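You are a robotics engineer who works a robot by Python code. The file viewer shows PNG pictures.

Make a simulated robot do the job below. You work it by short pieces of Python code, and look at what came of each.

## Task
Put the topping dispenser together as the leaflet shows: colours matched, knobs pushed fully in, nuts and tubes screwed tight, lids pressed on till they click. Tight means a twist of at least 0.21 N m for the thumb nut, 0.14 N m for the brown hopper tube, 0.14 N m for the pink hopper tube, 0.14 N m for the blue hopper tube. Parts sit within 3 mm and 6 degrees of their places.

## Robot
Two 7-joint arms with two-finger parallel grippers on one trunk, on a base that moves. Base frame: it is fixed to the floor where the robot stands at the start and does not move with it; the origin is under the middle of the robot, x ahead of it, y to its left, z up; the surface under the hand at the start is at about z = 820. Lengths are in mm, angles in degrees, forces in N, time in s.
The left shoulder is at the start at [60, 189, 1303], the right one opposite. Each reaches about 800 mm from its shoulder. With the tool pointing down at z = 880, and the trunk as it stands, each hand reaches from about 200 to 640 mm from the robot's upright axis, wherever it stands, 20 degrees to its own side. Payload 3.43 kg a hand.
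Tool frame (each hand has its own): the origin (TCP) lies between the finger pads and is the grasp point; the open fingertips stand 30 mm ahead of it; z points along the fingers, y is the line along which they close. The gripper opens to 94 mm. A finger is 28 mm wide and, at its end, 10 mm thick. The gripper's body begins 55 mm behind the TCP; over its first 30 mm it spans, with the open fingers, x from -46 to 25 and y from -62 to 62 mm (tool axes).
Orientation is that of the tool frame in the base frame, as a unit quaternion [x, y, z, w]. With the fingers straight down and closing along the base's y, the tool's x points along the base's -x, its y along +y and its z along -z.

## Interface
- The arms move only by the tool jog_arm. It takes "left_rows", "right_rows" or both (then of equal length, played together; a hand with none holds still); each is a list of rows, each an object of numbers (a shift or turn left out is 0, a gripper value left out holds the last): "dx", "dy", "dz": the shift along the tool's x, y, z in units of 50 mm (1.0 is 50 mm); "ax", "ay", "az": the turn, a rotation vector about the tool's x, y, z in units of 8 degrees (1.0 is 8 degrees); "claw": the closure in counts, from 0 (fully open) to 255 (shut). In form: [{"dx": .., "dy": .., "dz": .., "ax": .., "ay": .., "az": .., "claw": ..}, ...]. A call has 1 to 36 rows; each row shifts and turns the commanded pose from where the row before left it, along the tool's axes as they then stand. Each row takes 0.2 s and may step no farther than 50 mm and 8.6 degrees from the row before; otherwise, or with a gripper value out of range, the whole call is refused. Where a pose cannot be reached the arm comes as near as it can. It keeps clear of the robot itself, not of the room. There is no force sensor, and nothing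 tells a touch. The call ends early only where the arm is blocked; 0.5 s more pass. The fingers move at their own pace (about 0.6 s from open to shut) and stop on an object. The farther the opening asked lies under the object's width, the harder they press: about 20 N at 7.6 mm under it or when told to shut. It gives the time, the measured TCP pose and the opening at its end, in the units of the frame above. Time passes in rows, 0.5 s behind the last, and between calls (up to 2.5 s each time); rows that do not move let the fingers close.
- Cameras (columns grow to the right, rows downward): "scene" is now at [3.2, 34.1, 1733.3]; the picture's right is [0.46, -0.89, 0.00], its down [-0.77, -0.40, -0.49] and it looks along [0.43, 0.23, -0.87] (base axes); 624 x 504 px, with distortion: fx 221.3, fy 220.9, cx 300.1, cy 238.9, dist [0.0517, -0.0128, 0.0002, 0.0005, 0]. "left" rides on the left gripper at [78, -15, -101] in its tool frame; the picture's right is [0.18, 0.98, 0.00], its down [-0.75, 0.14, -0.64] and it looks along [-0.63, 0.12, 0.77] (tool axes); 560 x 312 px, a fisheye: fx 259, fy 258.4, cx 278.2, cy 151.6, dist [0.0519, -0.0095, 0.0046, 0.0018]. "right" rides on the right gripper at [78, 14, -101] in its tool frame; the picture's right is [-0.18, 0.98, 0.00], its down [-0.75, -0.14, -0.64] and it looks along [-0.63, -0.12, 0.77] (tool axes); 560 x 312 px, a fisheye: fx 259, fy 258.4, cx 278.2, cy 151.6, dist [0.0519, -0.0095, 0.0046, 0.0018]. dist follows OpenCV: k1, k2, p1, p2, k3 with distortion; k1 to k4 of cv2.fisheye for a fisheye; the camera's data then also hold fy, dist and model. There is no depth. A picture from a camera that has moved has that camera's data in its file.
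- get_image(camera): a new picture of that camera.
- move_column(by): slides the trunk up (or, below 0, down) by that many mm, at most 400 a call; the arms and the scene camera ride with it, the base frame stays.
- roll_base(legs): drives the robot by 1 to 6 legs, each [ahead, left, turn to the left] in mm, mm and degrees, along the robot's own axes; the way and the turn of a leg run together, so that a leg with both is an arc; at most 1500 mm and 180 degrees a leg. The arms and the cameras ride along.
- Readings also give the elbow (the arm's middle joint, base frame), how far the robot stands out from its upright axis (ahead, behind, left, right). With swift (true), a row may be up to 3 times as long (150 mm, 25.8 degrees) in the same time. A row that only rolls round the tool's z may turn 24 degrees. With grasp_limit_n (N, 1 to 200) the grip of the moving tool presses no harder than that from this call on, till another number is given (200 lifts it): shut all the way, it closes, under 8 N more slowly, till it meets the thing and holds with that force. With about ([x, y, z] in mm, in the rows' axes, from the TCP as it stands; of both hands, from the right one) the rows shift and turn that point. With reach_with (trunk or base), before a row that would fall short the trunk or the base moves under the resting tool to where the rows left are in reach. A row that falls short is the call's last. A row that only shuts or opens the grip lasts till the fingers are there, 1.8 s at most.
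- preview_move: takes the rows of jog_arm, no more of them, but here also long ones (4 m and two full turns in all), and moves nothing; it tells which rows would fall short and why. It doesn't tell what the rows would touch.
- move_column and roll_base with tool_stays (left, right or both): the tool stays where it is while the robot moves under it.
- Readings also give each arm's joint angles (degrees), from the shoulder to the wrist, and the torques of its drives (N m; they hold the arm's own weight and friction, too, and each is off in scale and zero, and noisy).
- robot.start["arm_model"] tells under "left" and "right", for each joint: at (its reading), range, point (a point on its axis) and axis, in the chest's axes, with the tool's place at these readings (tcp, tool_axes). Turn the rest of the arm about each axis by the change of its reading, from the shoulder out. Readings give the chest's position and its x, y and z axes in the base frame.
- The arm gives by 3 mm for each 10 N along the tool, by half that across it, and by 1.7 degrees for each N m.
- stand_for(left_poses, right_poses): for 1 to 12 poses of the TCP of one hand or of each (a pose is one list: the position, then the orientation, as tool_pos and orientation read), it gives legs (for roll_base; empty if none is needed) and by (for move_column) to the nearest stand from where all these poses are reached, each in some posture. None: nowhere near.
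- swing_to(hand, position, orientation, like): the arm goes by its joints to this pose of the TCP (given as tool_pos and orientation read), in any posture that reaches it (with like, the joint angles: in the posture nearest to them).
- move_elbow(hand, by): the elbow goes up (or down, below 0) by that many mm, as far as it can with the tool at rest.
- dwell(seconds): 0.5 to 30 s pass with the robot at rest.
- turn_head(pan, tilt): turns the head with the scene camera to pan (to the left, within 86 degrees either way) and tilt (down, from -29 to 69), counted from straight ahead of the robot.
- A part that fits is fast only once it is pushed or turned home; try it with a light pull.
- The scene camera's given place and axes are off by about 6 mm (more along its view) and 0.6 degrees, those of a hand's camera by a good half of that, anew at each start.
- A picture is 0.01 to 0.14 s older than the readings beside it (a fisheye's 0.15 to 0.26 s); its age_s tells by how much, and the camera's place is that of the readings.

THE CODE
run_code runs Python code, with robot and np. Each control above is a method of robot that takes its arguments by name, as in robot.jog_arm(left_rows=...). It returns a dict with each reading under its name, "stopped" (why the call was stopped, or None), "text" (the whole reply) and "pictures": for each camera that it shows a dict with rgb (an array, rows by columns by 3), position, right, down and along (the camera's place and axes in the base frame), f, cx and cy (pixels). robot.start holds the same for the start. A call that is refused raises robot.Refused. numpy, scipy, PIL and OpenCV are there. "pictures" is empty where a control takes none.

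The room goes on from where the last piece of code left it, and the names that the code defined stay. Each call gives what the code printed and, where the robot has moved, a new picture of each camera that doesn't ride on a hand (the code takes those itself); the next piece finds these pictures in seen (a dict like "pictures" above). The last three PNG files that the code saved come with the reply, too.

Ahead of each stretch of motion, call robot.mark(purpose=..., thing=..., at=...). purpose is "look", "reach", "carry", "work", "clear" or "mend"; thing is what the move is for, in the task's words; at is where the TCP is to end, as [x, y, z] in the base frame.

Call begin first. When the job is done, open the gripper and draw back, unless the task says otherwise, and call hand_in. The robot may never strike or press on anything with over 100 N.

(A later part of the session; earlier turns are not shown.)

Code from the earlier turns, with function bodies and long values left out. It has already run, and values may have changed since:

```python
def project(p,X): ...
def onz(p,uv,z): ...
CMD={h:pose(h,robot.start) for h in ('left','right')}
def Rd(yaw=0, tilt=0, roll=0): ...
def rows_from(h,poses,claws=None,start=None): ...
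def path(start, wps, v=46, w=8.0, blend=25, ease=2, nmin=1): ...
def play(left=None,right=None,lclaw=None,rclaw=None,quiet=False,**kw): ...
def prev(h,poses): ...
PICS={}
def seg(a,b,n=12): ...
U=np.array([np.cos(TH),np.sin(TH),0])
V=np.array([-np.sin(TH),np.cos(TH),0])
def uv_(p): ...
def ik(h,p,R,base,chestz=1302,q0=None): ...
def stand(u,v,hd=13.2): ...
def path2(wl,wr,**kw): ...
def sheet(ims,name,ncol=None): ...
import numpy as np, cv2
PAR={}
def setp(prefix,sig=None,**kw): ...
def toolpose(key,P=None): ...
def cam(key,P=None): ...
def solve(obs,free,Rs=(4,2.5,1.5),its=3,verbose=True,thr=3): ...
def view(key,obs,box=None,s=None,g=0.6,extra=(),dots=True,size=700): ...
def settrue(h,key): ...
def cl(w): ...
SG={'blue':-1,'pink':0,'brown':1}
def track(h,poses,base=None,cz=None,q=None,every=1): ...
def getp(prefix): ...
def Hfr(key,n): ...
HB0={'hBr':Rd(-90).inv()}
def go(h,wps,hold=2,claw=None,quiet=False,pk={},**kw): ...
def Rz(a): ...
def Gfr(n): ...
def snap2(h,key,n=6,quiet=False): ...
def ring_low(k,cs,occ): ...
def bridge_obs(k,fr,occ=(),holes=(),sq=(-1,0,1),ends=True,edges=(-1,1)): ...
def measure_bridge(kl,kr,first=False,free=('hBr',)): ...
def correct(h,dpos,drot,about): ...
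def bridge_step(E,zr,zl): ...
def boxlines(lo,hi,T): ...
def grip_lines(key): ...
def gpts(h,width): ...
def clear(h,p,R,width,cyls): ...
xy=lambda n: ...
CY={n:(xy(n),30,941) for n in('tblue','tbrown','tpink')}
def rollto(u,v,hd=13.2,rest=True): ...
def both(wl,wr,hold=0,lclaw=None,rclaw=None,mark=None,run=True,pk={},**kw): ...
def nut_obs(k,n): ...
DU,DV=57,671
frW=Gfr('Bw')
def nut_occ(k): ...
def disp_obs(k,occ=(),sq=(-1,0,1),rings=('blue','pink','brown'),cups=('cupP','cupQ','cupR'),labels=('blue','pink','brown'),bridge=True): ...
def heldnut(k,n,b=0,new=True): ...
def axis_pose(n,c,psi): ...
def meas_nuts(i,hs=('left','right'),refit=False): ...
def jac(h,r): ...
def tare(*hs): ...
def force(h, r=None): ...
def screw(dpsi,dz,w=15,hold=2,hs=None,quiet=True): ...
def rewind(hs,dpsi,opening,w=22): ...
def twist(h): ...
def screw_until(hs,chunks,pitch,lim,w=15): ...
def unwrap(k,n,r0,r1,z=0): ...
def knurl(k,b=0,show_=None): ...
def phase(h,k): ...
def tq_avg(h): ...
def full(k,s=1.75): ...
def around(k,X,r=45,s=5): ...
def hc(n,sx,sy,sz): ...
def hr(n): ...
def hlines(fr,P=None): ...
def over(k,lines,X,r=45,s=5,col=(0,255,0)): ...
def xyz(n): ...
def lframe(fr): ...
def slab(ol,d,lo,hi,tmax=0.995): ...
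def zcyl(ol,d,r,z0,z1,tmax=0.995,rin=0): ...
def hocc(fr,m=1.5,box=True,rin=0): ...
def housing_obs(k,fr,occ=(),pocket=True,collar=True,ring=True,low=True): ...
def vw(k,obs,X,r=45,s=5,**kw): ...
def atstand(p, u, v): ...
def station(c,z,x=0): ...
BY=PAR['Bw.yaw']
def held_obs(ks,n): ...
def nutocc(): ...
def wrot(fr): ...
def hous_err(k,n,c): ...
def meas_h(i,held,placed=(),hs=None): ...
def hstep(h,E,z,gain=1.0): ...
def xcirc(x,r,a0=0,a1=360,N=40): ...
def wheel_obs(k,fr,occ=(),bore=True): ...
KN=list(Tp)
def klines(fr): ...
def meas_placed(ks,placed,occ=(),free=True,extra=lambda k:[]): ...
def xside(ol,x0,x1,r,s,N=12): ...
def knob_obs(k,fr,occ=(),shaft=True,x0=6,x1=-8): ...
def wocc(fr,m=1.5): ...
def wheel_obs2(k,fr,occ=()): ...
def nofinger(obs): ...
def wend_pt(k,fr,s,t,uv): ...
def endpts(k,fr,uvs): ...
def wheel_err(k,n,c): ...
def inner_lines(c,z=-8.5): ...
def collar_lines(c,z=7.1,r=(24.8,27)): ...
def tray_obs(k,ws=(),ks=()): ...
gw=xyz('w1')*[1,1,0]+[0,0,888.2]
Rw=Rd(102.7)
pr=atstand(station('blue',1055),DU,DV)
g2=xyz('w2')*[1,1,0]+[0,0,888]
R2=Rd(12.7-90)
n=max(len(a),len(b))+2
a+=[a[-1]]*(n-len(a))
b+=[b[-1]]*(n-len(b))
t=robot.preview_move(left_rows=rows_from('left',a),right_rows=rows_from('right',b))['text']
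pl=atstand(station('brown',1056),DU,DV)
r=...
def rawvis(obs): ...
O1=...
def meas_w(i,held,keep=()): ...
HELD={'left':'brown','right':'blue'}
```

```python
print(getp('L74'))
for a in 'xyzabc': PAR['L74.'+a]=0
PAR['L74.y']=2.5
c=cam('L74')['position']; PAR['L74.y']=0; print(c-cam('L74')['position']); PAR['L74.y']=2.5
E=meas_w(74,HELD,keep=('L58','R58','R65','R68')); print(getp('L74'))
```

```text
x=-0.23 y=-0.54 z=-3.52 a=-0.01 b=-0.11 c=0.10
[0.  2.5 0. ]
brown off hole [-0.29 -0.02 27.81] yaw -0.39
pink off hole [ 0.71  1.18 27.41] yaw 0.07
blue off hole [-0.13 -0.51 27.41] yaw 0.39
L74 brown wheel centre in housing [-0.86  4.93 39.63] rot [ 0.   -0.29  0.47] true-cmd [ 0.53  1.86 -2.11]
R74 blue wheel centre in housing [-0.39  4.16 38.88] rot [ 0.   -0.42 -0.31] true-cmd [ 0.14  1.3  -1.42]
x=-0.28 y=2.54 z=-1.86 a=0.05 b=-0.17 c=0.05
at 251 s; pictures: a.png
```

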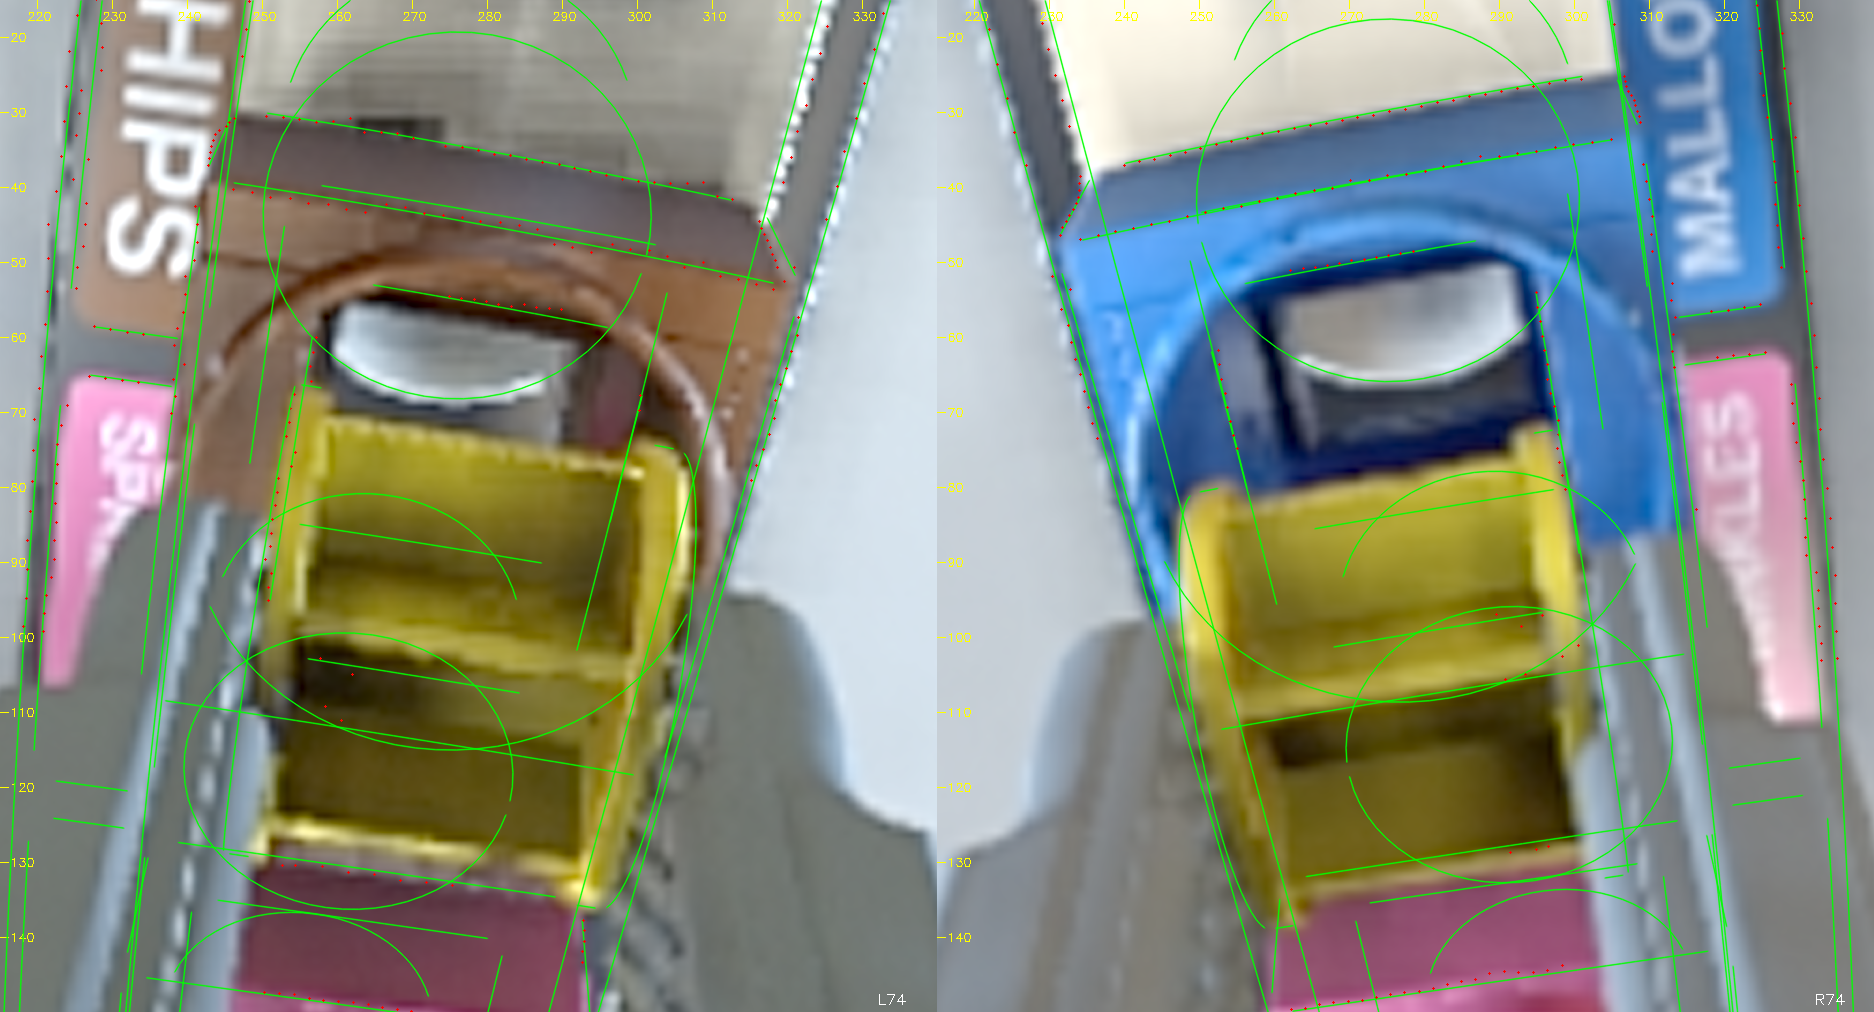

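```python
def init_from(k,ko):
    d=PICS[k]['cmd'][0]+(toolpose(ko)[0]-PICS[ko]['cmd'][0])-toolpose(k)[0]
    for a,v in zip('xyz',d): PAR[k+'.'+a]+=v
def snapi(i,j,hs=('left','right')):
    for h in hs:
        k=h[0].upper()+str(i); snap2(h,k,quiet=True); init_from(k,h[0].upper()+str(j))
tl,tr=hstep('left',E,21.5),hstep('right',E,21.5)
both([tl],[tr],hold=2,v=10,mark=('carry','paddle wheels',tl[0]))
snapi(75,74); E=meas_w(75,HELD); tare()
```

```text
4 every row is in reach
t 251.9 stopped None base [-102.7, 666.2, 13.2] chest [-98.5, 667.2, 1253.6]
left [ 344.2  860.7 1038.2] err [-0.   0.  -0.2] rot [ 0.   -0.12 -0.18] w 30.0 q [-14.1, 30.9, 29.5, 82.6, 0.0, 36.7, -90.4] tq [-0.47, -12.29, -9.53, -4.42, 0.07, -0.05, 0.1]
right [ 342.5  671.1 1038.6] err [-1.5  0.7 -0.2] rot [ 0.08 -0.5   0.18] w 29.4 q [-13.7, 23.4, 32.8, 93.5, 0.1, 30.3, -63.2] tq [-1.29, -7.56, -8.54, -5.55, 0.14, 0.35, 0.02]
brown off hole [-0.29 -0.02 27.81] yaw -0.39
pink off hole [ 0.71  1.18 27.41] yaw 0.07
blue off hole [-0.13 -0.51 27.41] yaw 0.39
L75 brown wheel centre in housing [ 0.19 -0.73 21.58] rot [ 0.   -0.06 -0.14] true-cmd [ 0.69  1.13 -2.04]
R75 blue wheel centre in housing [ 0.16 -0.76 21.24] rot [ 0.   -0.24  0.2 ] true-cmd [ 0.16  0.58 -1.69]
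at 252 s; pictures: scene, a.png
```

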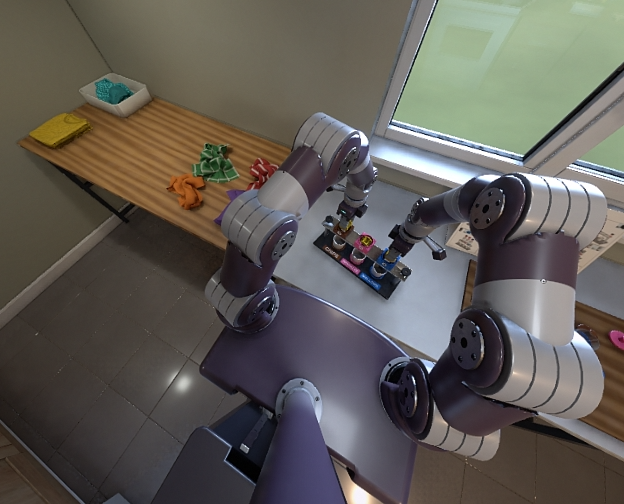

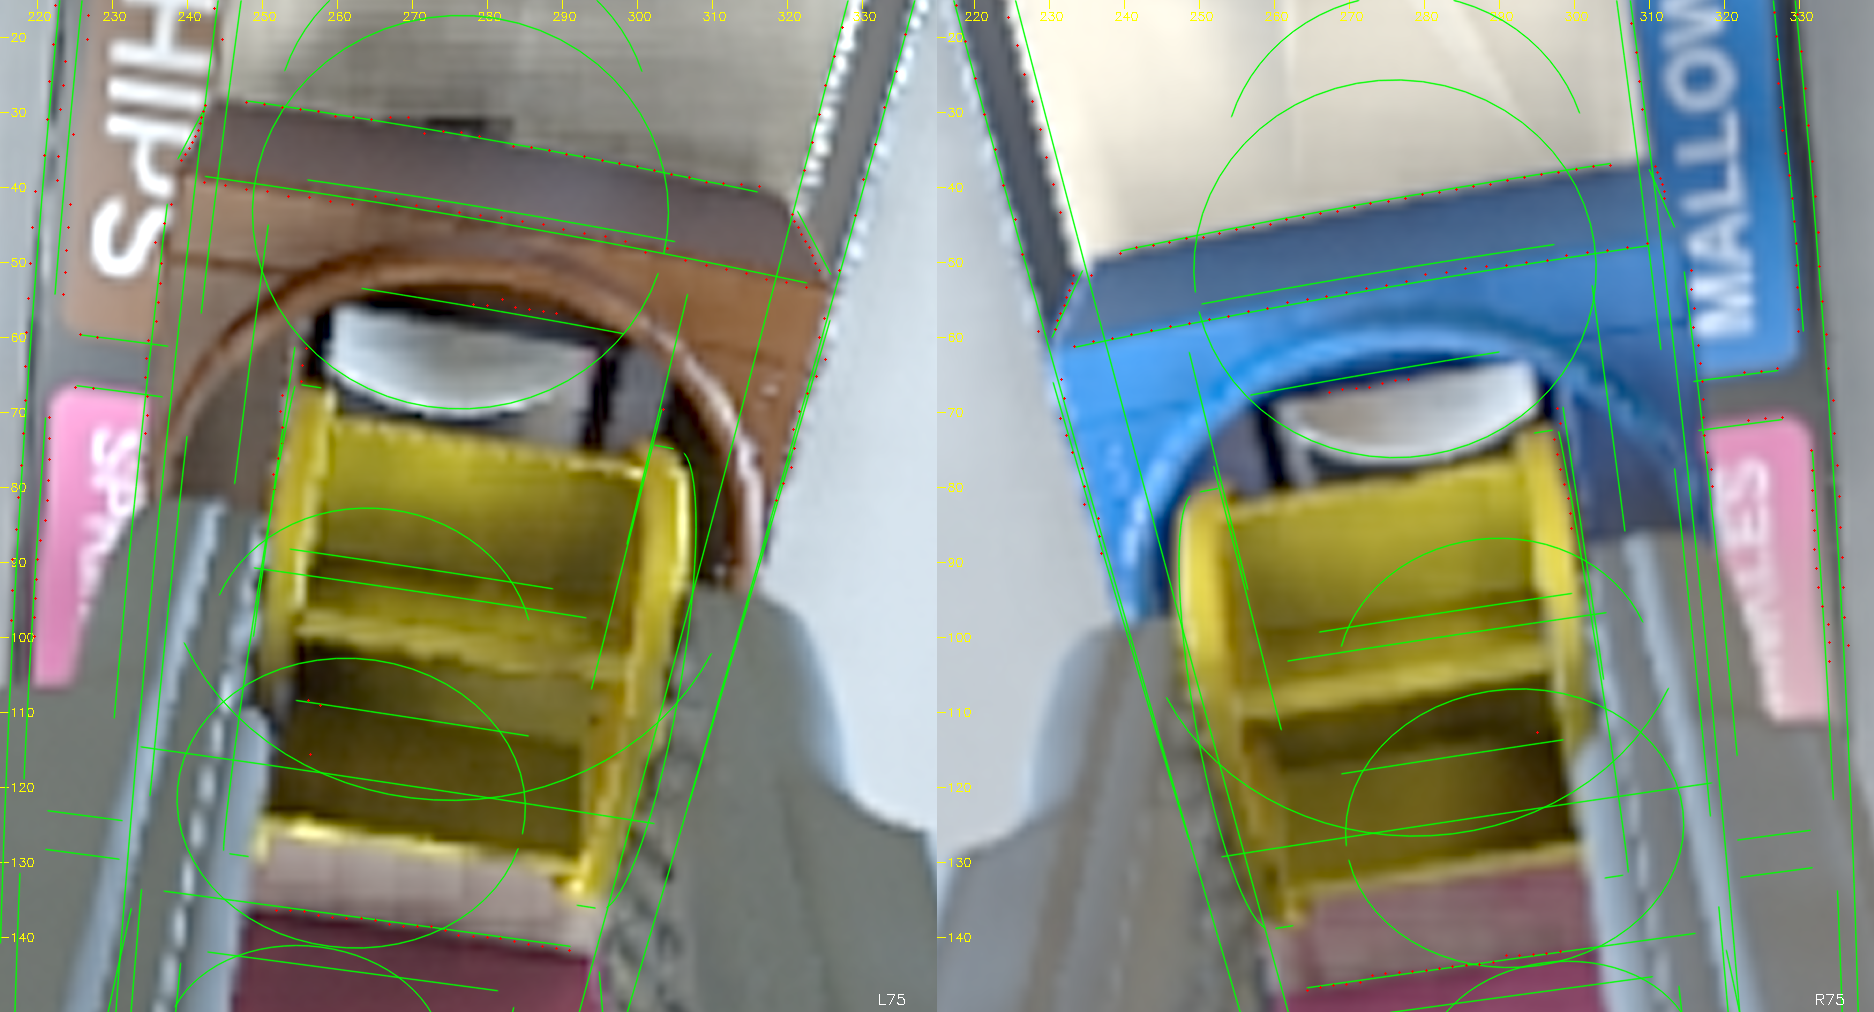

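```python
fl,fr_=hstep('left',E,2.0,0.7),hstep('right',E,1.0,0.7)
both([hstep('left',E,14.5,0.7)],[hstep('right',E,14.5,0.7)],v=3,ease=0,mark=('carry','paddle wheels',fl[0]),pk=dict(quiet=True))
Fl,Fr=force('left'),force('right')
if Fl[2]>-2.5 and Fr[2]>-2.5:
    both([fl],[fr_],v=5,ease=0,hold=1); force('left'); force('right')
snapi(76,75); E=meas_w(76,HELD)
```

```text
3 every row is in reach
left F [-0.1  0.9 -0.3] M [-0.06 -0.02 -0.01] tq7 0.08 q7 -90.5
right F [-1.6  1.3 -0.5] M [-0.1  -0.34 -0.01] tq7 0.07 q7 -62.7
4 every row is in reach
t 254.4 stopped None base [-102.7, 666.2, 13.2] chest [-98.4, 667.1, 1253.6]
left [ 343.8  862.3 1017.3] err [-0.3  1.1 -1.5] rot [-0.   -0.33 -0.28] w 30.0 q [-13.9, 33.2, 30.5, 81.7, 0.0, 34.3, -90.6] tq [-0.56, -12.14, -9.49, -4.44, 0.02, -0.01, 0.11]
right [ 343.7  673.  1017.4] err [-0.3  2.1 -1.2] rot [ 0.08 -0.34 -0.17] w 29.4 q [-13.7, 26.1, 33.9, 92.2, 0.1, 28.0, -62.7] tq [-2.11, -8.02, -8.24, -4.7, 0.21, 0.23, 0.02]
left F [ 0.   0.  -0.1] M [0.06 0.03 0.  ] tq7 0.11 q7 -90.6
right F [-1.9  0.8 -0.4] M [ 0.05 -0.3   0.01] tq7 0.02 q7 -62.7
brown off hole [-0.29 -0.02 27.81] yaw -0.39
pink off hole [ 0.71  1.18 27.41] yaw 0.07
blue off hole [-0.13 -0.51 27.41] yaw 0.39
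L76 brown wheel centre in housing [0.21 0.78 1.8 ] rot [ 0.   -0.09 -0.1 ] true-cmd [ 0.86  2.16 -2.24]
R76 blue wheel centre in housing [ 0.33 -0.06  2.12] rot [ 0.   -0.07 -0.2 ] true-cmd [ 0.45  0.86 -0.57]
at 254 s; pictures: scene, a.png
```

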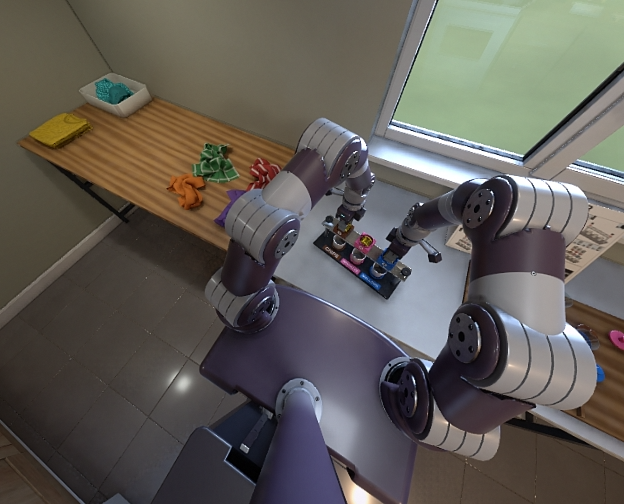

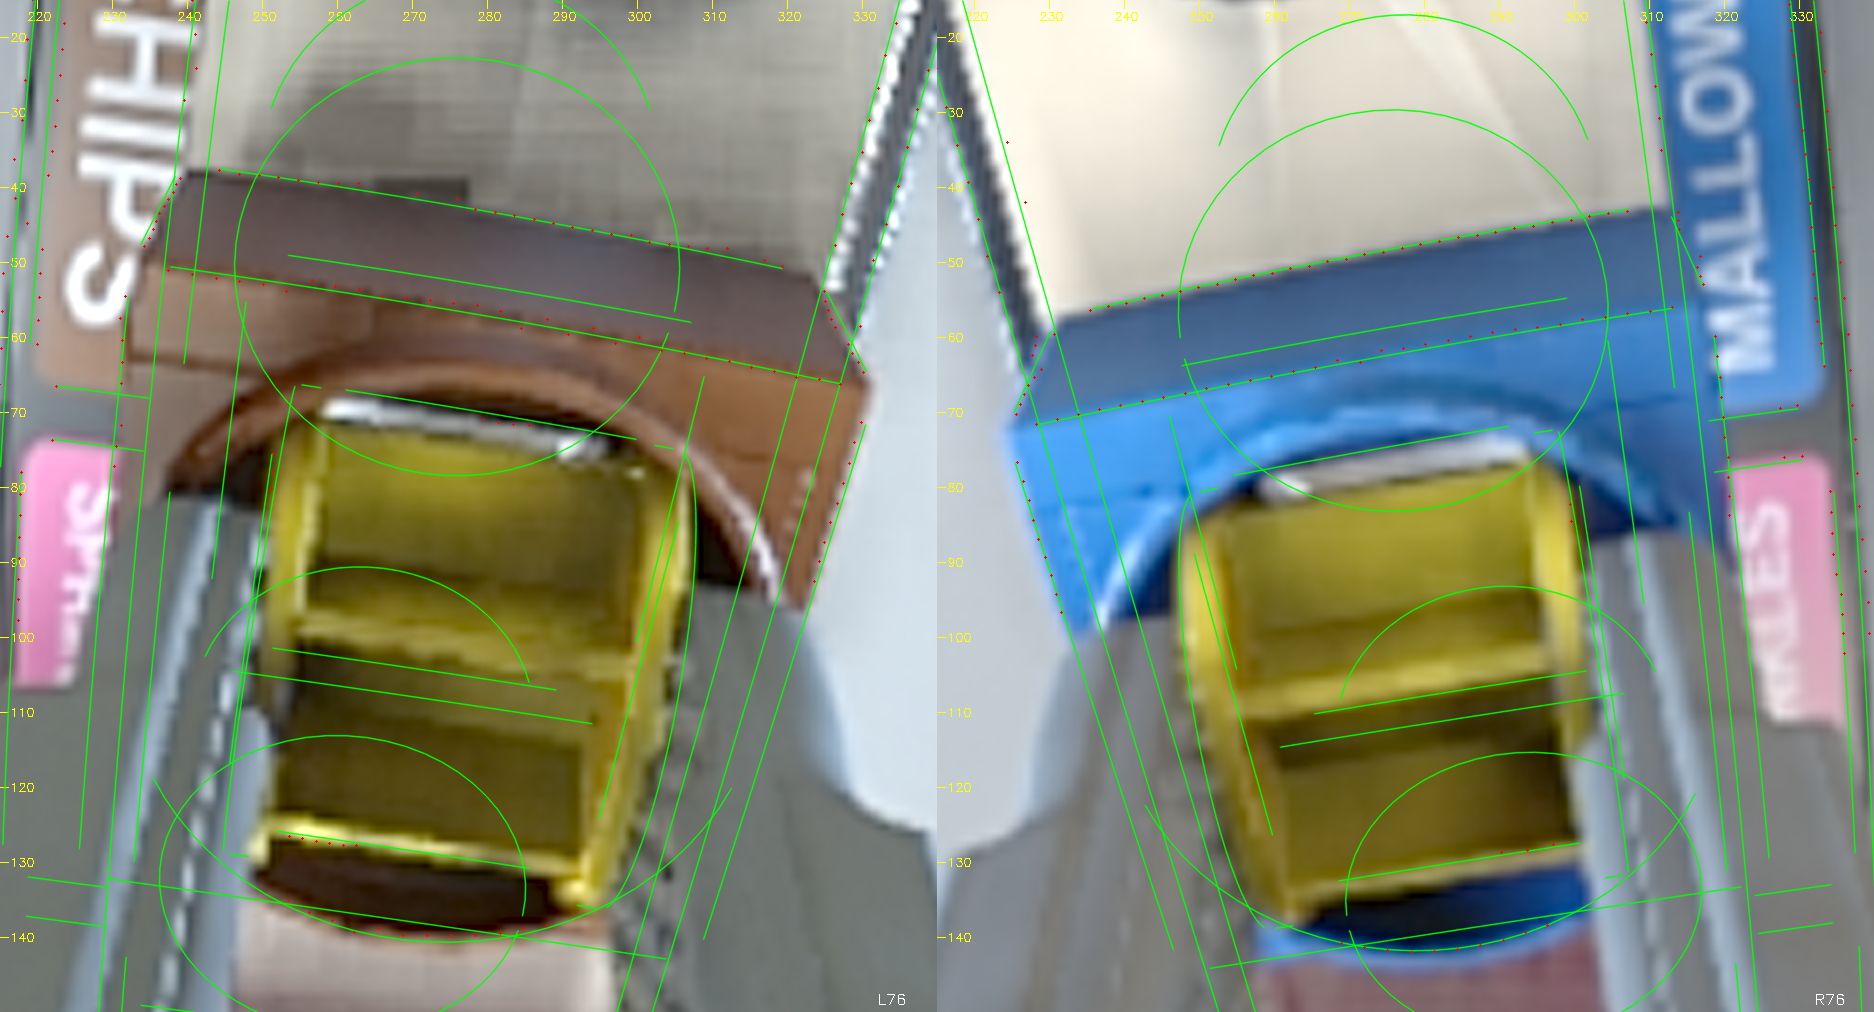

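```python
robot.mark(purpose='clear',thing='paddle wheels',at=list(map(float,CMD['left'][0]+[0,0,15])))
play(left=[CMD['left']]*2,right=[CMD['right']]*2,lclaw=[cl(44)],rclaw=[cl(44)],quiet=True)
snapi(77,76)
sheet([over('L77',inner_lines('brown'),xyz('Wbrown'),60,7),over('R77',inner_lines('blue'),xyz('Wblue'),60,7)],'a.png')
print('block',[ (uv_(onz(cam('L72'),q,846))) for q in ((74,83),(75,93))], uv_(onz(cam('R70'),(464,129),846)),uv_(onz(cam('R70'),(464,135),846)),[uv_(xyz(n)) for n in KN])
def ktool(t,h=22,lead=1.5):
    # TCP in the knob frame for a tool tilted t forward
    a=14*np.cos(np.radians(t))+31*np.sin(np.radians(t)); return np.array([lead-a,0,h])
for t,h in ((0,24),(8,23),(12,23),(15,22),(20,22)):
    R=Rd(0,t); tip=R.inv().apply(np.array([56,0,0])-ktool(t,h)); out=[]
    for k in ('L77','R77'):
        tp,tR=toolpose(k); X=tp+tR.apply(np.array([tip,tip+R.inv().apply([5,0,0]),tip+R.inv().apply([5,0,8])])); out.append(np.round(project(cam(k),X)).tolist())
    print(t,out)
for t in (12,15):
  for cz in (1254,1150):
    for u in (57,-20,-100):
        b=stand(u,140); r1=[ik(h,xyz(n)+Rz(13).apply(ktool(t))+[0,0,dz],Rd(13,t),b,cz)[0][4:].tolist() for h,n in (('left','Kbrown'),('right','Kblue')) for dz in (0,150)]
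        b=stand(u,671); r2=[ik(h,station(c,968)+ktool(t)+[dx-32,0,0],Rd(0,t),b,cz)[0][4:].tolist() for h,c in (('left','brown'),('right','blue')) for dx in (-60,0)]
        print(t,cz,u,r1,r2)
```

```text
block [array([405., 205.]), array([403., 196.])] [406. 192.] [404. 198.] [array([448.,  57.]), array([449., 137.]), array([449., 217.])]
0 [[[257.0, 195.0], [257.0, 199.0], [256.0, 208.0]], [[295.0, 195.0], [296.0, 199.0], [296.0, 207.0]]]
8 [[[258.0, 186.0], [257.0, 190.0], [256.0, 199.0]], [[294.0, 186.0], [295.0, 190.0], [296.0, 198.0]]]
12 [[[258.0, 181.0], [258.0, 184.0], [257.0, 193.0]], [[294.0, 181.0], [295.0, 184.0], [296.0, 193.0]]]
15 [[[259.0, 178.0], [258.0, 181.0], [257.0, 190.0]], [[294.0, 178.0], [294.0, 181.0], [295.0, 190.0]]]
20 [[[260.0, 170.0], [259.0, 173.0], [258.0, 182.0]], [[293.0, 171.0], [294.0, 173.0], [295.0, 182.0]]]
12 1254 57 [[17.0, -15.0, 5.0], [-22.0, 12.0, 43.0], [36.0, -12.0, -1.0], [-26.0, 16.0, 59.0]] [[-2.0, -6.0, 1.0], [2.0, 3.0, -3.0], [-33.0, 15.0, 75.0], [-29.0, 14.0, 64.0]]
12 1254 -20 [[33.0, -6.0, -16.0], [-14.0, 14.0, 31.0], [-27.0, 13.0, 54.0], [-18.0, 19.0, 45.0]] [[7.0, 6.0, -10.0], [2.0, 15.0, -5.0], [-28.0, 15.0, 64.0], [-23.0, 16.0, 53.0]]
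12 1254 -100 [[-12.0, 13.0, 26.0], [-7.0, 24.0, 20.0], [-15.0, 19.0, 38.0], [-10.0, 29.0, 32.0]] [[4.0, 18.0, -8.0], [2.0, 29.0, -6.0], [-20.0, 19.0, 51.0], [-14.0, 25.0, 40.0]]
12 1150 57 [[30.0, -9.0, -8.0], [-12.0, 21.0, 32.0], [-29.0, 14.0, 62.0], [-15.0, 27.0, 48.0]] [[1.0, 12.0, -1.0], [0.0, 19.0, -1.0], [-24.0, 20.0, 66.0], [-20.0, 21.0, 54.0]]
12 1150 -20 [[-18.0, 11.0, 35.0], [-7.0, 28.0, 24.0], [-21.0, 16.0, 49.0], [-11.0, 32.0, 37.0]] [[2.0, 21.0, -5.0], [1.0, 28.0, -4.0], [-19.0, 23.0, 53.0], [-14.0, 27.0, 43.0]]
12 1150 -100 [[-9.0, 19.0, 22.0], [-5.0, 37.0, 18.0], [-12.0, 25.0, 34.0], [-7.0, 41.0, 29.0]] [[2.0, 31.0, -7.0], [2.0, 40.0, -5.0], [-13.0, 30.0, 43.0], [-10.0, 36.0, 35.0]]
15 1254 57 [[17.0, -19.0, 6.0], [39.0, -9.0, -16.0], [34.0, -16.0, 2.0], [-32.0, 17.0, 66.0]] [[-1.0, -10.0, 1.0], [-4.0, -2.0, 3.0], [-42.0, 16.0, 85.0], [-35.0, 16.0, 70.0]]
15 1254 -20 [[27.0, -10.0, -10.0], [-21.0, 13.0, 37.0], [60.0, -8.0, -31.0], [-25.0, 18.0, 52.0]] [[13.0, 4.0, -16.0], [5.0, 10.0, -7.0], [-34.0, 17.0, 70.0], [-30.0, 16.0, 60.0]]
15 1254 -100 [[-19.0, 11.0, 33.0], [-11.0, 19.0, 25.0], [-23.0, 16.0, 46.0], [-15.0, 25.0, 37.0]] [[6.0, 13.0, -11.0], [3.0, 23.0, -7.0], [-28.0, 18.0, 59.0], [-20.0, 21.0, 47.0]]
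15 1150 57 [[27.0, -12.0, -5.0], [-17.0, 19.0, 39.0], [-35.0, 16.0, 69.0], [-21.0, 25.0, 55.0]] [[1.0, 8.0, -2.0], [1.0, 14.0, -1.0], [-30.0, 21.0, 73.0], [-27.0, 20.0, 61.0]]
15 1150 -20 [[-24.0, 11.0, 40.0], [-11.0, 24.0, 27.0], [-28.0, 15.0, 56.0], [-15.0, 29.0, 42.0]] [[3.0, 16.0, -6.0], [2.0, 23.0, -5.0], [-25.0, 22.0, 61.0], [-20.0, 24.0, 50.0]]
15 1150 -100 [[-14.0, 15.0, 28.0], [-7.0, 32.0, 20.0], [-18.0, 21.0, 40.0], [-10.0, 37.0, 32.0]] [[3.0, 26.0, -8.0], [2.0, 34.0, -6.0], [-18.0, 27.0, 49.0], [-14.0, 32.0, 40.0]]
at 255 s; pictures: scene, a.png
```

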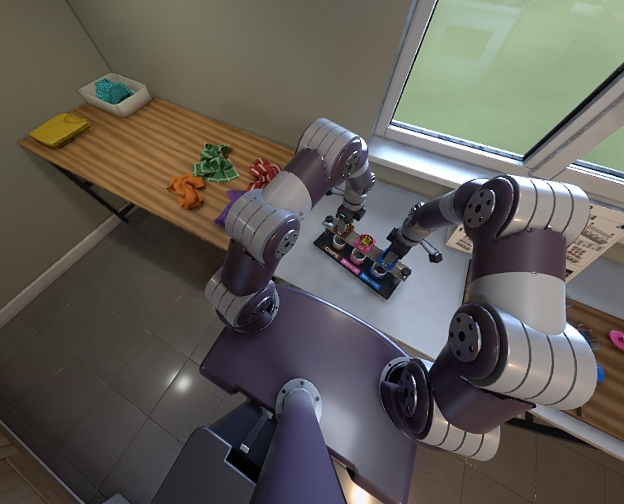

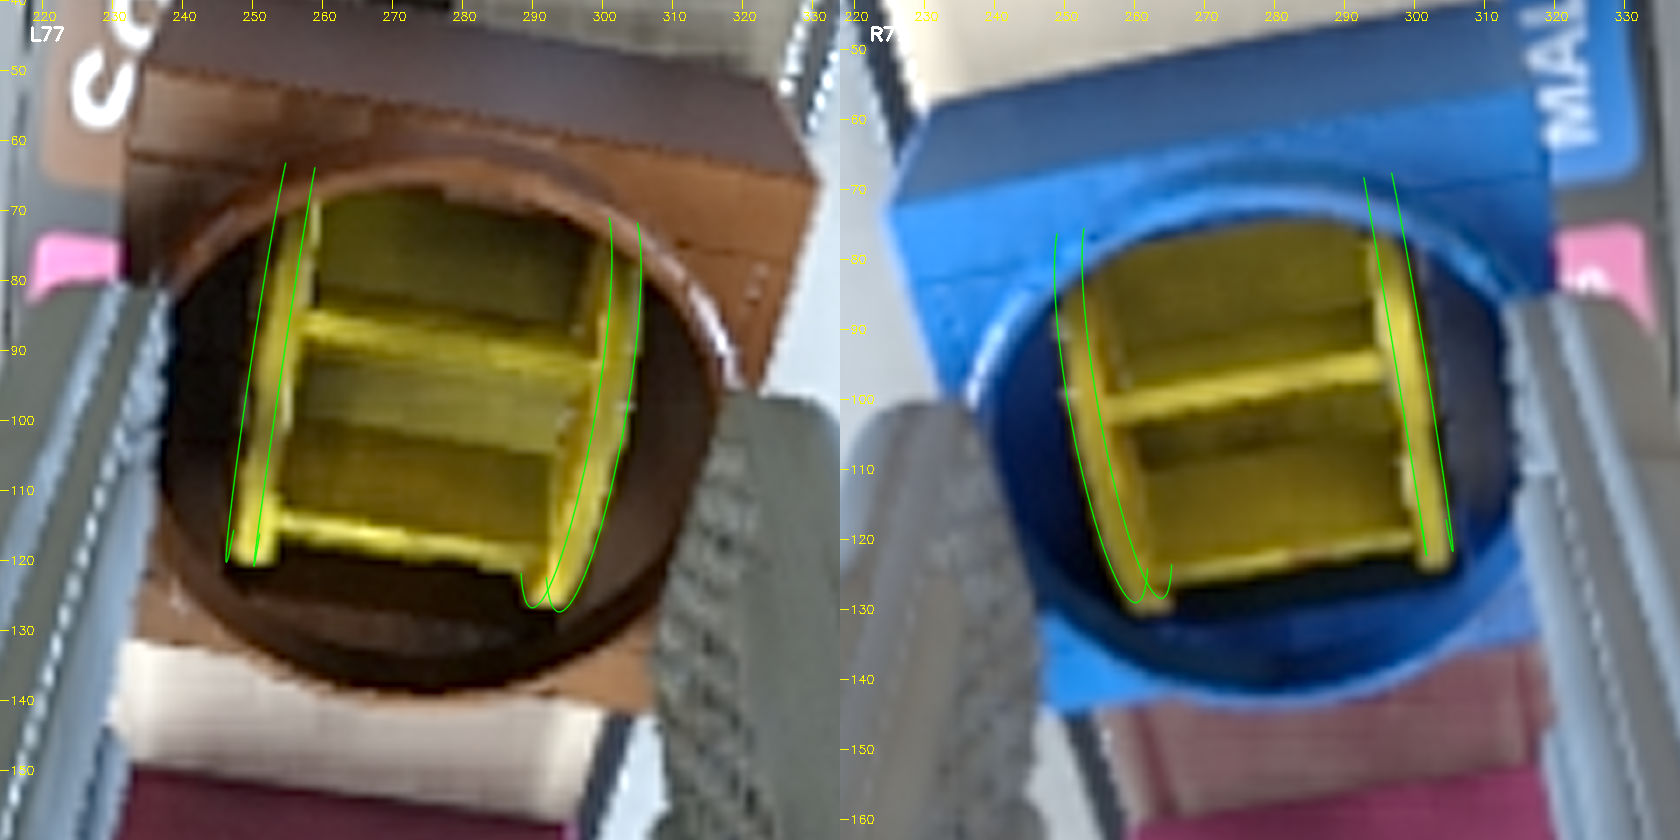

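```python
meas_placed(['L77','R77'],['brown','pink','blue'],free=False)
sheet([over('L77',inner_lines('brown')+hlines(Gfr('Wbrown'))[:12],xyz('Wbrown'),60,7),over('R77',inner_lines('blue')+hlines(Gfr('Wblue'))[:12],xyz('Wblue'),60,7)],'a.png')
t=13
for u,v in ((-60,671),(-60,720),(-80,700)):
    b=stand(u,v); print(u,v,[ik(h,station(c,968)+ktool(t)+[dx-32,0,0],Rd(0,t),b,1254)[0][4:].tolist() for h,c in (('left','brown'),('right','blue'),('left','pink'),('right','pink')) for dx in (-65,0)],
      [ik(h,station(c,990,-10),Rd(y),b,1254) for h,c,y in (('left','brown',-90),('right','blue',90))])
for u,v in ((-100,140),(-130,140),(-130,200)):
    b=stand(u,v); print(u,v,[ik(h,xyz(n)+Rz(13).apply(ktool(t))+[0,0,dz],Rd(13,t),b,1254)[0][4:].tolist() for h,n in (('left','Kbrown'),('right','Kblue')) for dz in (0,150)])
```

```text
brown off hole [-0.29 -0.02 27.81] yaw -0.39
pink off hole [ 0.71  1.18 27.41] yaw 0.07
blue off hole [-0.13 -0.51 27.41] yaw 0.39
L77 true-cmd [ 0.45  1.78 -2.  ]
R77 true-cmd [ 0.11  0.51 -1.06]
-60 671 [[6.0, 10.0, -10.0], [3.0, 20.0, -6.0], [-28.0, 16.0, 61.0], [-20.0, 19.0, 49.0], [-11.0, 12.0, 20.0], [-5.0, 21.0, 13.0], [-24.0, 23.0, 67.0], [-18.0, 28.0, 55.0]] [(array([-10.,  64.,   8.,  58.,   0.,  50., -93.]), 0.0), (array([-12.,  53.,  15.,  71.,  -0.,  41., -65.]), 0.0)]
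-60 720 [[-3.0, 11.0, 6.0], [-1.0, 22.0, 4.0], [-27.0, 13.0, 53.0], [-19.0, 16.0, 41.0], [-13.0, 15.0, 29.0], [-7.0, 25.0, 20.0], [-25.0, 20.0, 63.0], [-18.0, 24.0, 50.0]] [(array([-15.,  67.,   6.,  54.,   0.,  53., -88.]), 0.0), (array([ -6.,  52.,  16.,  73.,  -0.,  40., -71.]), 0.0)]
-80 700 [[1.0, 13.0, -2.0], [1.0, 24.0, -1.0], [-25.0, 15.0, 54.0], [-17.0, 19.0, 41.0], [-10.0, 16.0, 22.0], [-5.0, 26.0, 15.0], [-23.0, 23.0, 61.0], [-16.0, 28.0, 49.0]] [(array([-13.,  78., -12.,  60.,   0.,  54., -91.]), 3.1), (array([ -8.,  56.,  13.,  67.,  -0.,  44., -69.]), 0.0)]
-100 140 [[-15.0, 12.0, 28.0], [-8.0, 22.0, 22.0], [-17.0, 18.0, 40.0], [-12.0, 27.0, 34.0]]
-130 140 [[-10.0, 17.0, 23.0], [-6.0, 27.0, 19.0], [-13.0, 23.0, 34.0], [-9.0, 32.0, 30.0]]
-130 200 [[-12.0, 21.0, 31.0], [-9.0, 30.0, 27.0], [-12.0, 18.0, 27.0], [-8.0, 28.0, 22.0]]
at 255 s; pictures: a.png
```

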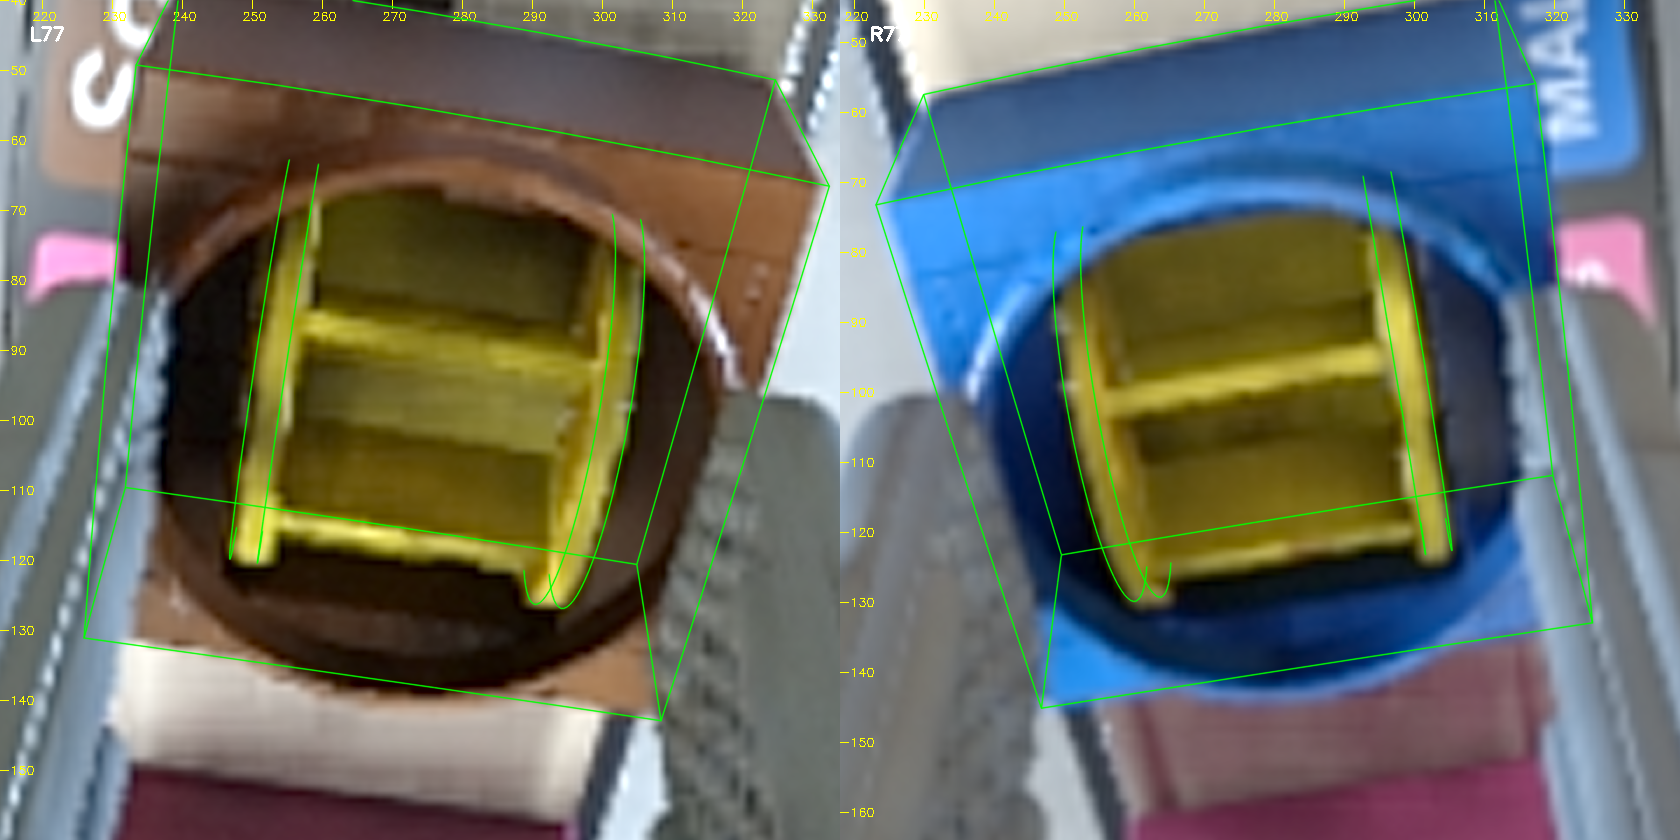

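```python
p=seen['scene']; print('cabinet',[uv_(onz(p,q,z)) for q in ((0,400),(70,500)) for z in (0,850)])
KT=13; TU,TV=-125,190
def kgrasp(n): return xyz(n)*[1,1,0]+[0,0,845.9]+Rz(12.7).apply(ktool(KT)), Rd(12.7,KT)
gr,Rk=kgrasp('Kblue'); gl,_=kgrasp('Kbrown')
pr=atstand(gr*[1,1,0]+[0,0,1036]-10*U,TU,TV); pl=atstand(gr*[1,1,0]+[0,0,1036]+195*V-10*U,TU,TV)
wl=[(CMD['left'][0]*[1,1,0]+[0,0,1036],CMD['left'][1]),(pl,Rk)]; wr=[(CMD['right'][0]*[1,1,0]+[0,0,1036],CMD['right'][1]),(pr,Rk)]
a,b=path2(wl,wr,blend=10); print([round(np.linalg.norm(x[0]-y[0])) for x,y in zip(a,b)],[np.round(x[0]) for x in a[:3]],[np.round(x[0]) for x in b[:3]])
track('left',a,every=4); track('right',b,every=4)
ok=both(wl,wr,blend=10,mark=('reach','blue and brown knobs',gr))
if ok:
    rollto(TU,TV); snap2('left','L78'); snap2('right','R78')
    sheet([full('L78'),full('R78')],'a.png')
```

```text
cabinet [array([-927., 2218.]), array([-430., 1454.]), array([-1006.,  1469.]), array([-469., 1083.])]
[190, 191, 191, 191, 191, 191, 191, 192, 192, 192, 193, 193, 194, 194, 195, 195] [array([ 344.,  861., 1032.]), array([ 346.,  864., 1036.]), array([ 350.,  869., 1036.])] [array([ 344.,  671., 1030.]), array([ 347.,  673., 1036.]), array([ 355.,  679., 1036.])]
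0 [ 344.  861. 1032.] [-14.  32.  29.  82.   0.  37. -91.] 0.0
4 [ 358.  879. 1036.] [-11.  32.  29.  82.   4.  34. -69.] 0.0
8 [ 373.  899. 1036.] [ -8.  33.  29.  81.   5.  30. -42.] 0.0
12 [ 389.  920. 1036.] [ -7.  34.  29.  80.   1.  26. -11.] 0.0
15 [ 397.  930. 1036.] [-6. 34. 29. 79. -3. 25.  8.] 0.0
0 [ 344.  671. 1030.] [-14.  25.  33.  92.   0.  30. -63.] 0.0
4 [ 369.  689. 1036.] [-14.  28.  31.  89.   2.  30. -45.] 0.0
8 [ 398.  709. 1036.] [-15.  31.  30.  84.   1.  28. -20.] 0.0
12 [ 427.  730. 1036.] [-16.  35.  28.  78.  -5.  28.   9.] 0.0
15 [ 441.  740. 1036.] [-17.  37.  28.  74.  -8.  29.  25.] 0.0
16 every row is in reach
t 258.9 stopped None base [-102.7, 666.2, 13.2] chest [-97.7, 667.5, 1254.9]
left [ 396.5  930.5 1035.8] err [-0.   0.8 -0.2] rot [-0.   -0.29 -0.22] w 43.7 q [-6.2, 33.4, 29.5, 79.4, -2.9, 24.4, 7.7] tq [-0.54, -12.57, -9.78, -5.06, -0.04, -0.33, 0.11]
right [ 441.9  742.7 1035.7] err [ 0.9  2.9 -0.3] rot [-0.14 -0.19 -0.12] w 43.4 q [-17.4, 36.8, 27.6, 75.2, -9.0, 28.2, 25.8] tq [-2.12, -10.13, -9.07, -6.1, 0.1, -0.19, 0.0]
at [ 54. 672.] heading 13.54
t 262.8 stopped None base [-165.0, 156.6, 13.2] chest [-162.8, 156.7, 1255.4]
left [ 332.1  418.4 1035.4] err [0. 0. 0.] rot [0. 0. 0.] w 43.7 q [-6.4, 33.6, 29.3, 79.1, -3.2, 25.0, 8.0] tq [0.09, -12.97, -9.66, -4.7, 0.0, -0.32, 0.08]
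right [ 376.2  228.  1034.9] err [0. 0. 0.] rot [0. 0. 0.] w 43.4 q [-17.4, 36.6, 27.6, 75.3, -9.0, 28.2, 25.8] tq [-1.69, -9.98, -9.58, -6.56, 0.15, -0.12, 0.0]
at [-125.  190.] heading 13.39
L78 tool-cmd [0. 0. 0.] camtcp-cmd [ 0.7 -0.8 -0.3]
R78 tool-cmd [0. 0. 0.] camtcp-cmd [-0.4  0.7 -0.3]
at 263 s; pictures: scene, a.png
```

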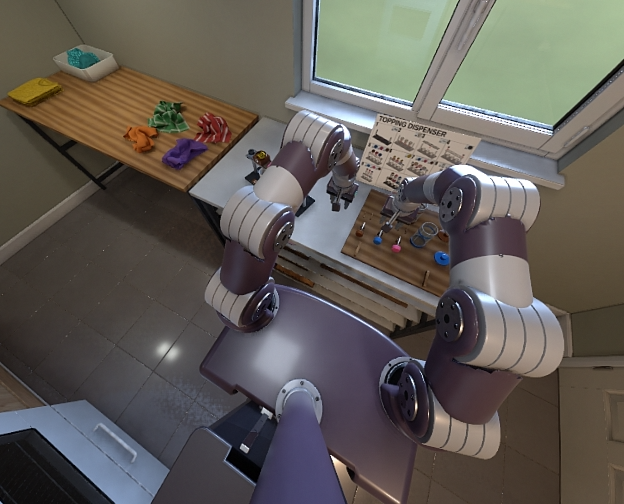

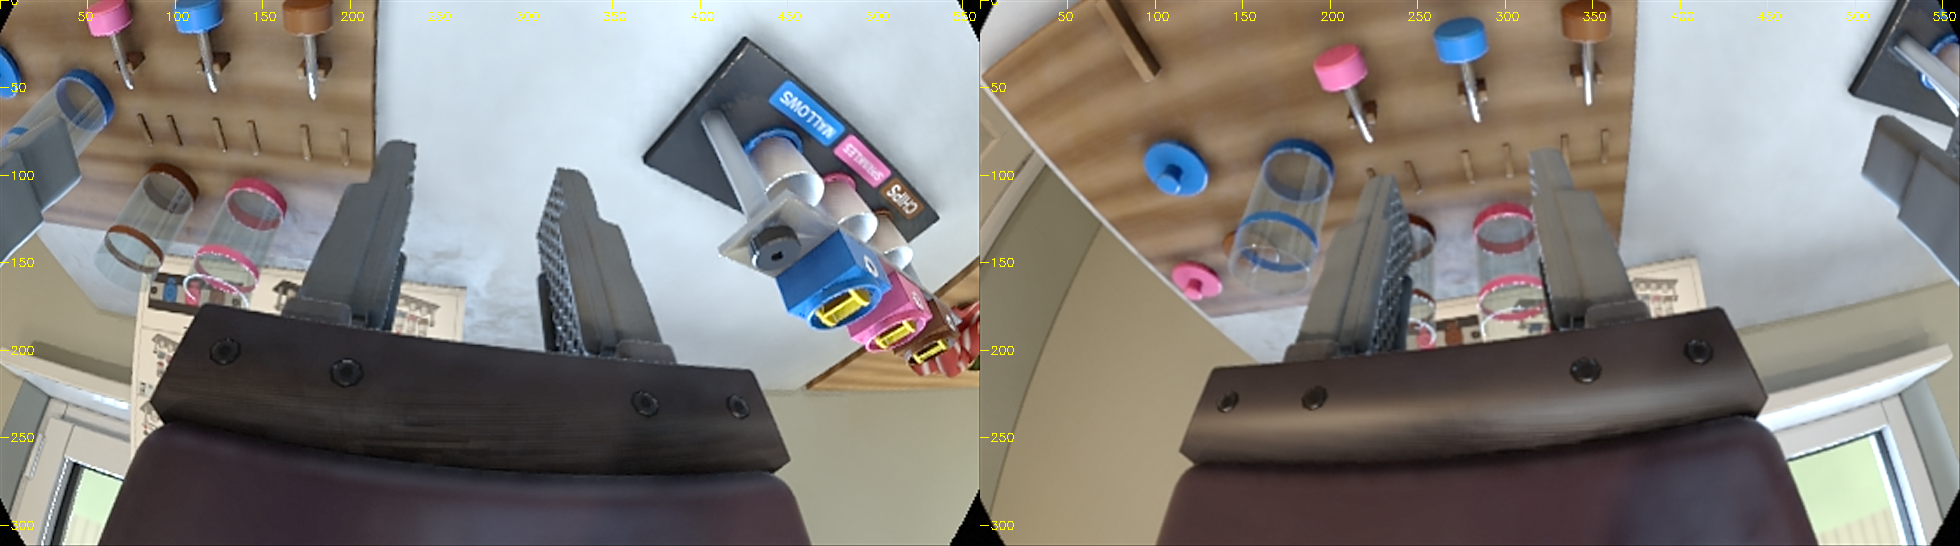

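```python
p=seen['scene']; print('cabinet',[uv_(onz(p,q,z)) for q in ((87,402),(170,497)) for z in (0,850)])
A=tray_obs('R78',(),KN)+tray_obs('L78',(),KN); solve(A,['R78','L78'],Rs=(4,3,2))
settrue('right','R78'); settrue('left','L78')
w=[(gr+[0,0,90],Rk),(gr+[0,0,22],Rk)]
prev('right',path(CMD['right'],w,v=38))
robot.mark(purpose='reach',thing='blue knob',at=list(map(float,gr)))
go('right',w,v=38)
snap2('right','R79'); A=tray_obs('R79',(),KN); solve(A,['R79'],Rs=(4,3,2)); print(toolpose('R79')[0]-gr,np.degrees((toolpose('R79')[1]*Rk.inv()).as_rotvec()))
sheet([view('R79',A,(100,0,460,220),5,extra=[Gfr(n)(PAR,seg([0,0,0],[56,0,0])) for n in KN])],'a.png',1)
```

```text
cabinet [array([-872., 1271.]), array([-493.,  742.]), array([-940.,  546.]), array([-527.,  383.])]
R78 x=-1.40(0.29) y=1.07(0.25) z=0.41(0.37) a=0.04(0.06) b=0.03(0.07) c=-0.02(0.06)
L78 x=-1.07(0.39) y=0.90(0.31) z=0.78(0.50) a=-0.02(0.06) b=0.01(0.07) c=-0.06(0.06)
settrue right [-1.58  1.42  0.25] [0.01 0.02 0.01]
settrue left [-0.71  0.51  0.6 ] [-0.04 -0.05 -0.07]
every row is in reach
t 264.5 stopped None base [-165.0, 156.6, 13.2] chest [-162.6, 157.0, 1255.4]
right [387.3 231.8 890.1] err [ 0.6 -0.2  0.2] rot [-0.13 -0.18 -0.24] w 43.4 q [-16.9, 59.7, 28.8, 60.3, -12.8, 19.1, 29.4] tq [-1.93, -11.75, -8.69, -5.45, 0.19, -0.17, 0.03]
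R79 tool-cmd [ 0.6 -0.2  0.2] camtcp-cmd [ 1.3  0.3 -0.5]
R79 x=-1.40(0.11) y=-0.53(0.08) z=0.67(0.10) a=-0.08(0.05) b=-0.03(0.07) c=0.07(0.05)
[-0.48 -0.47 22.54] [-0.27 -0.13 -0.16]
at 265 s; pictures: scene, a.png
```

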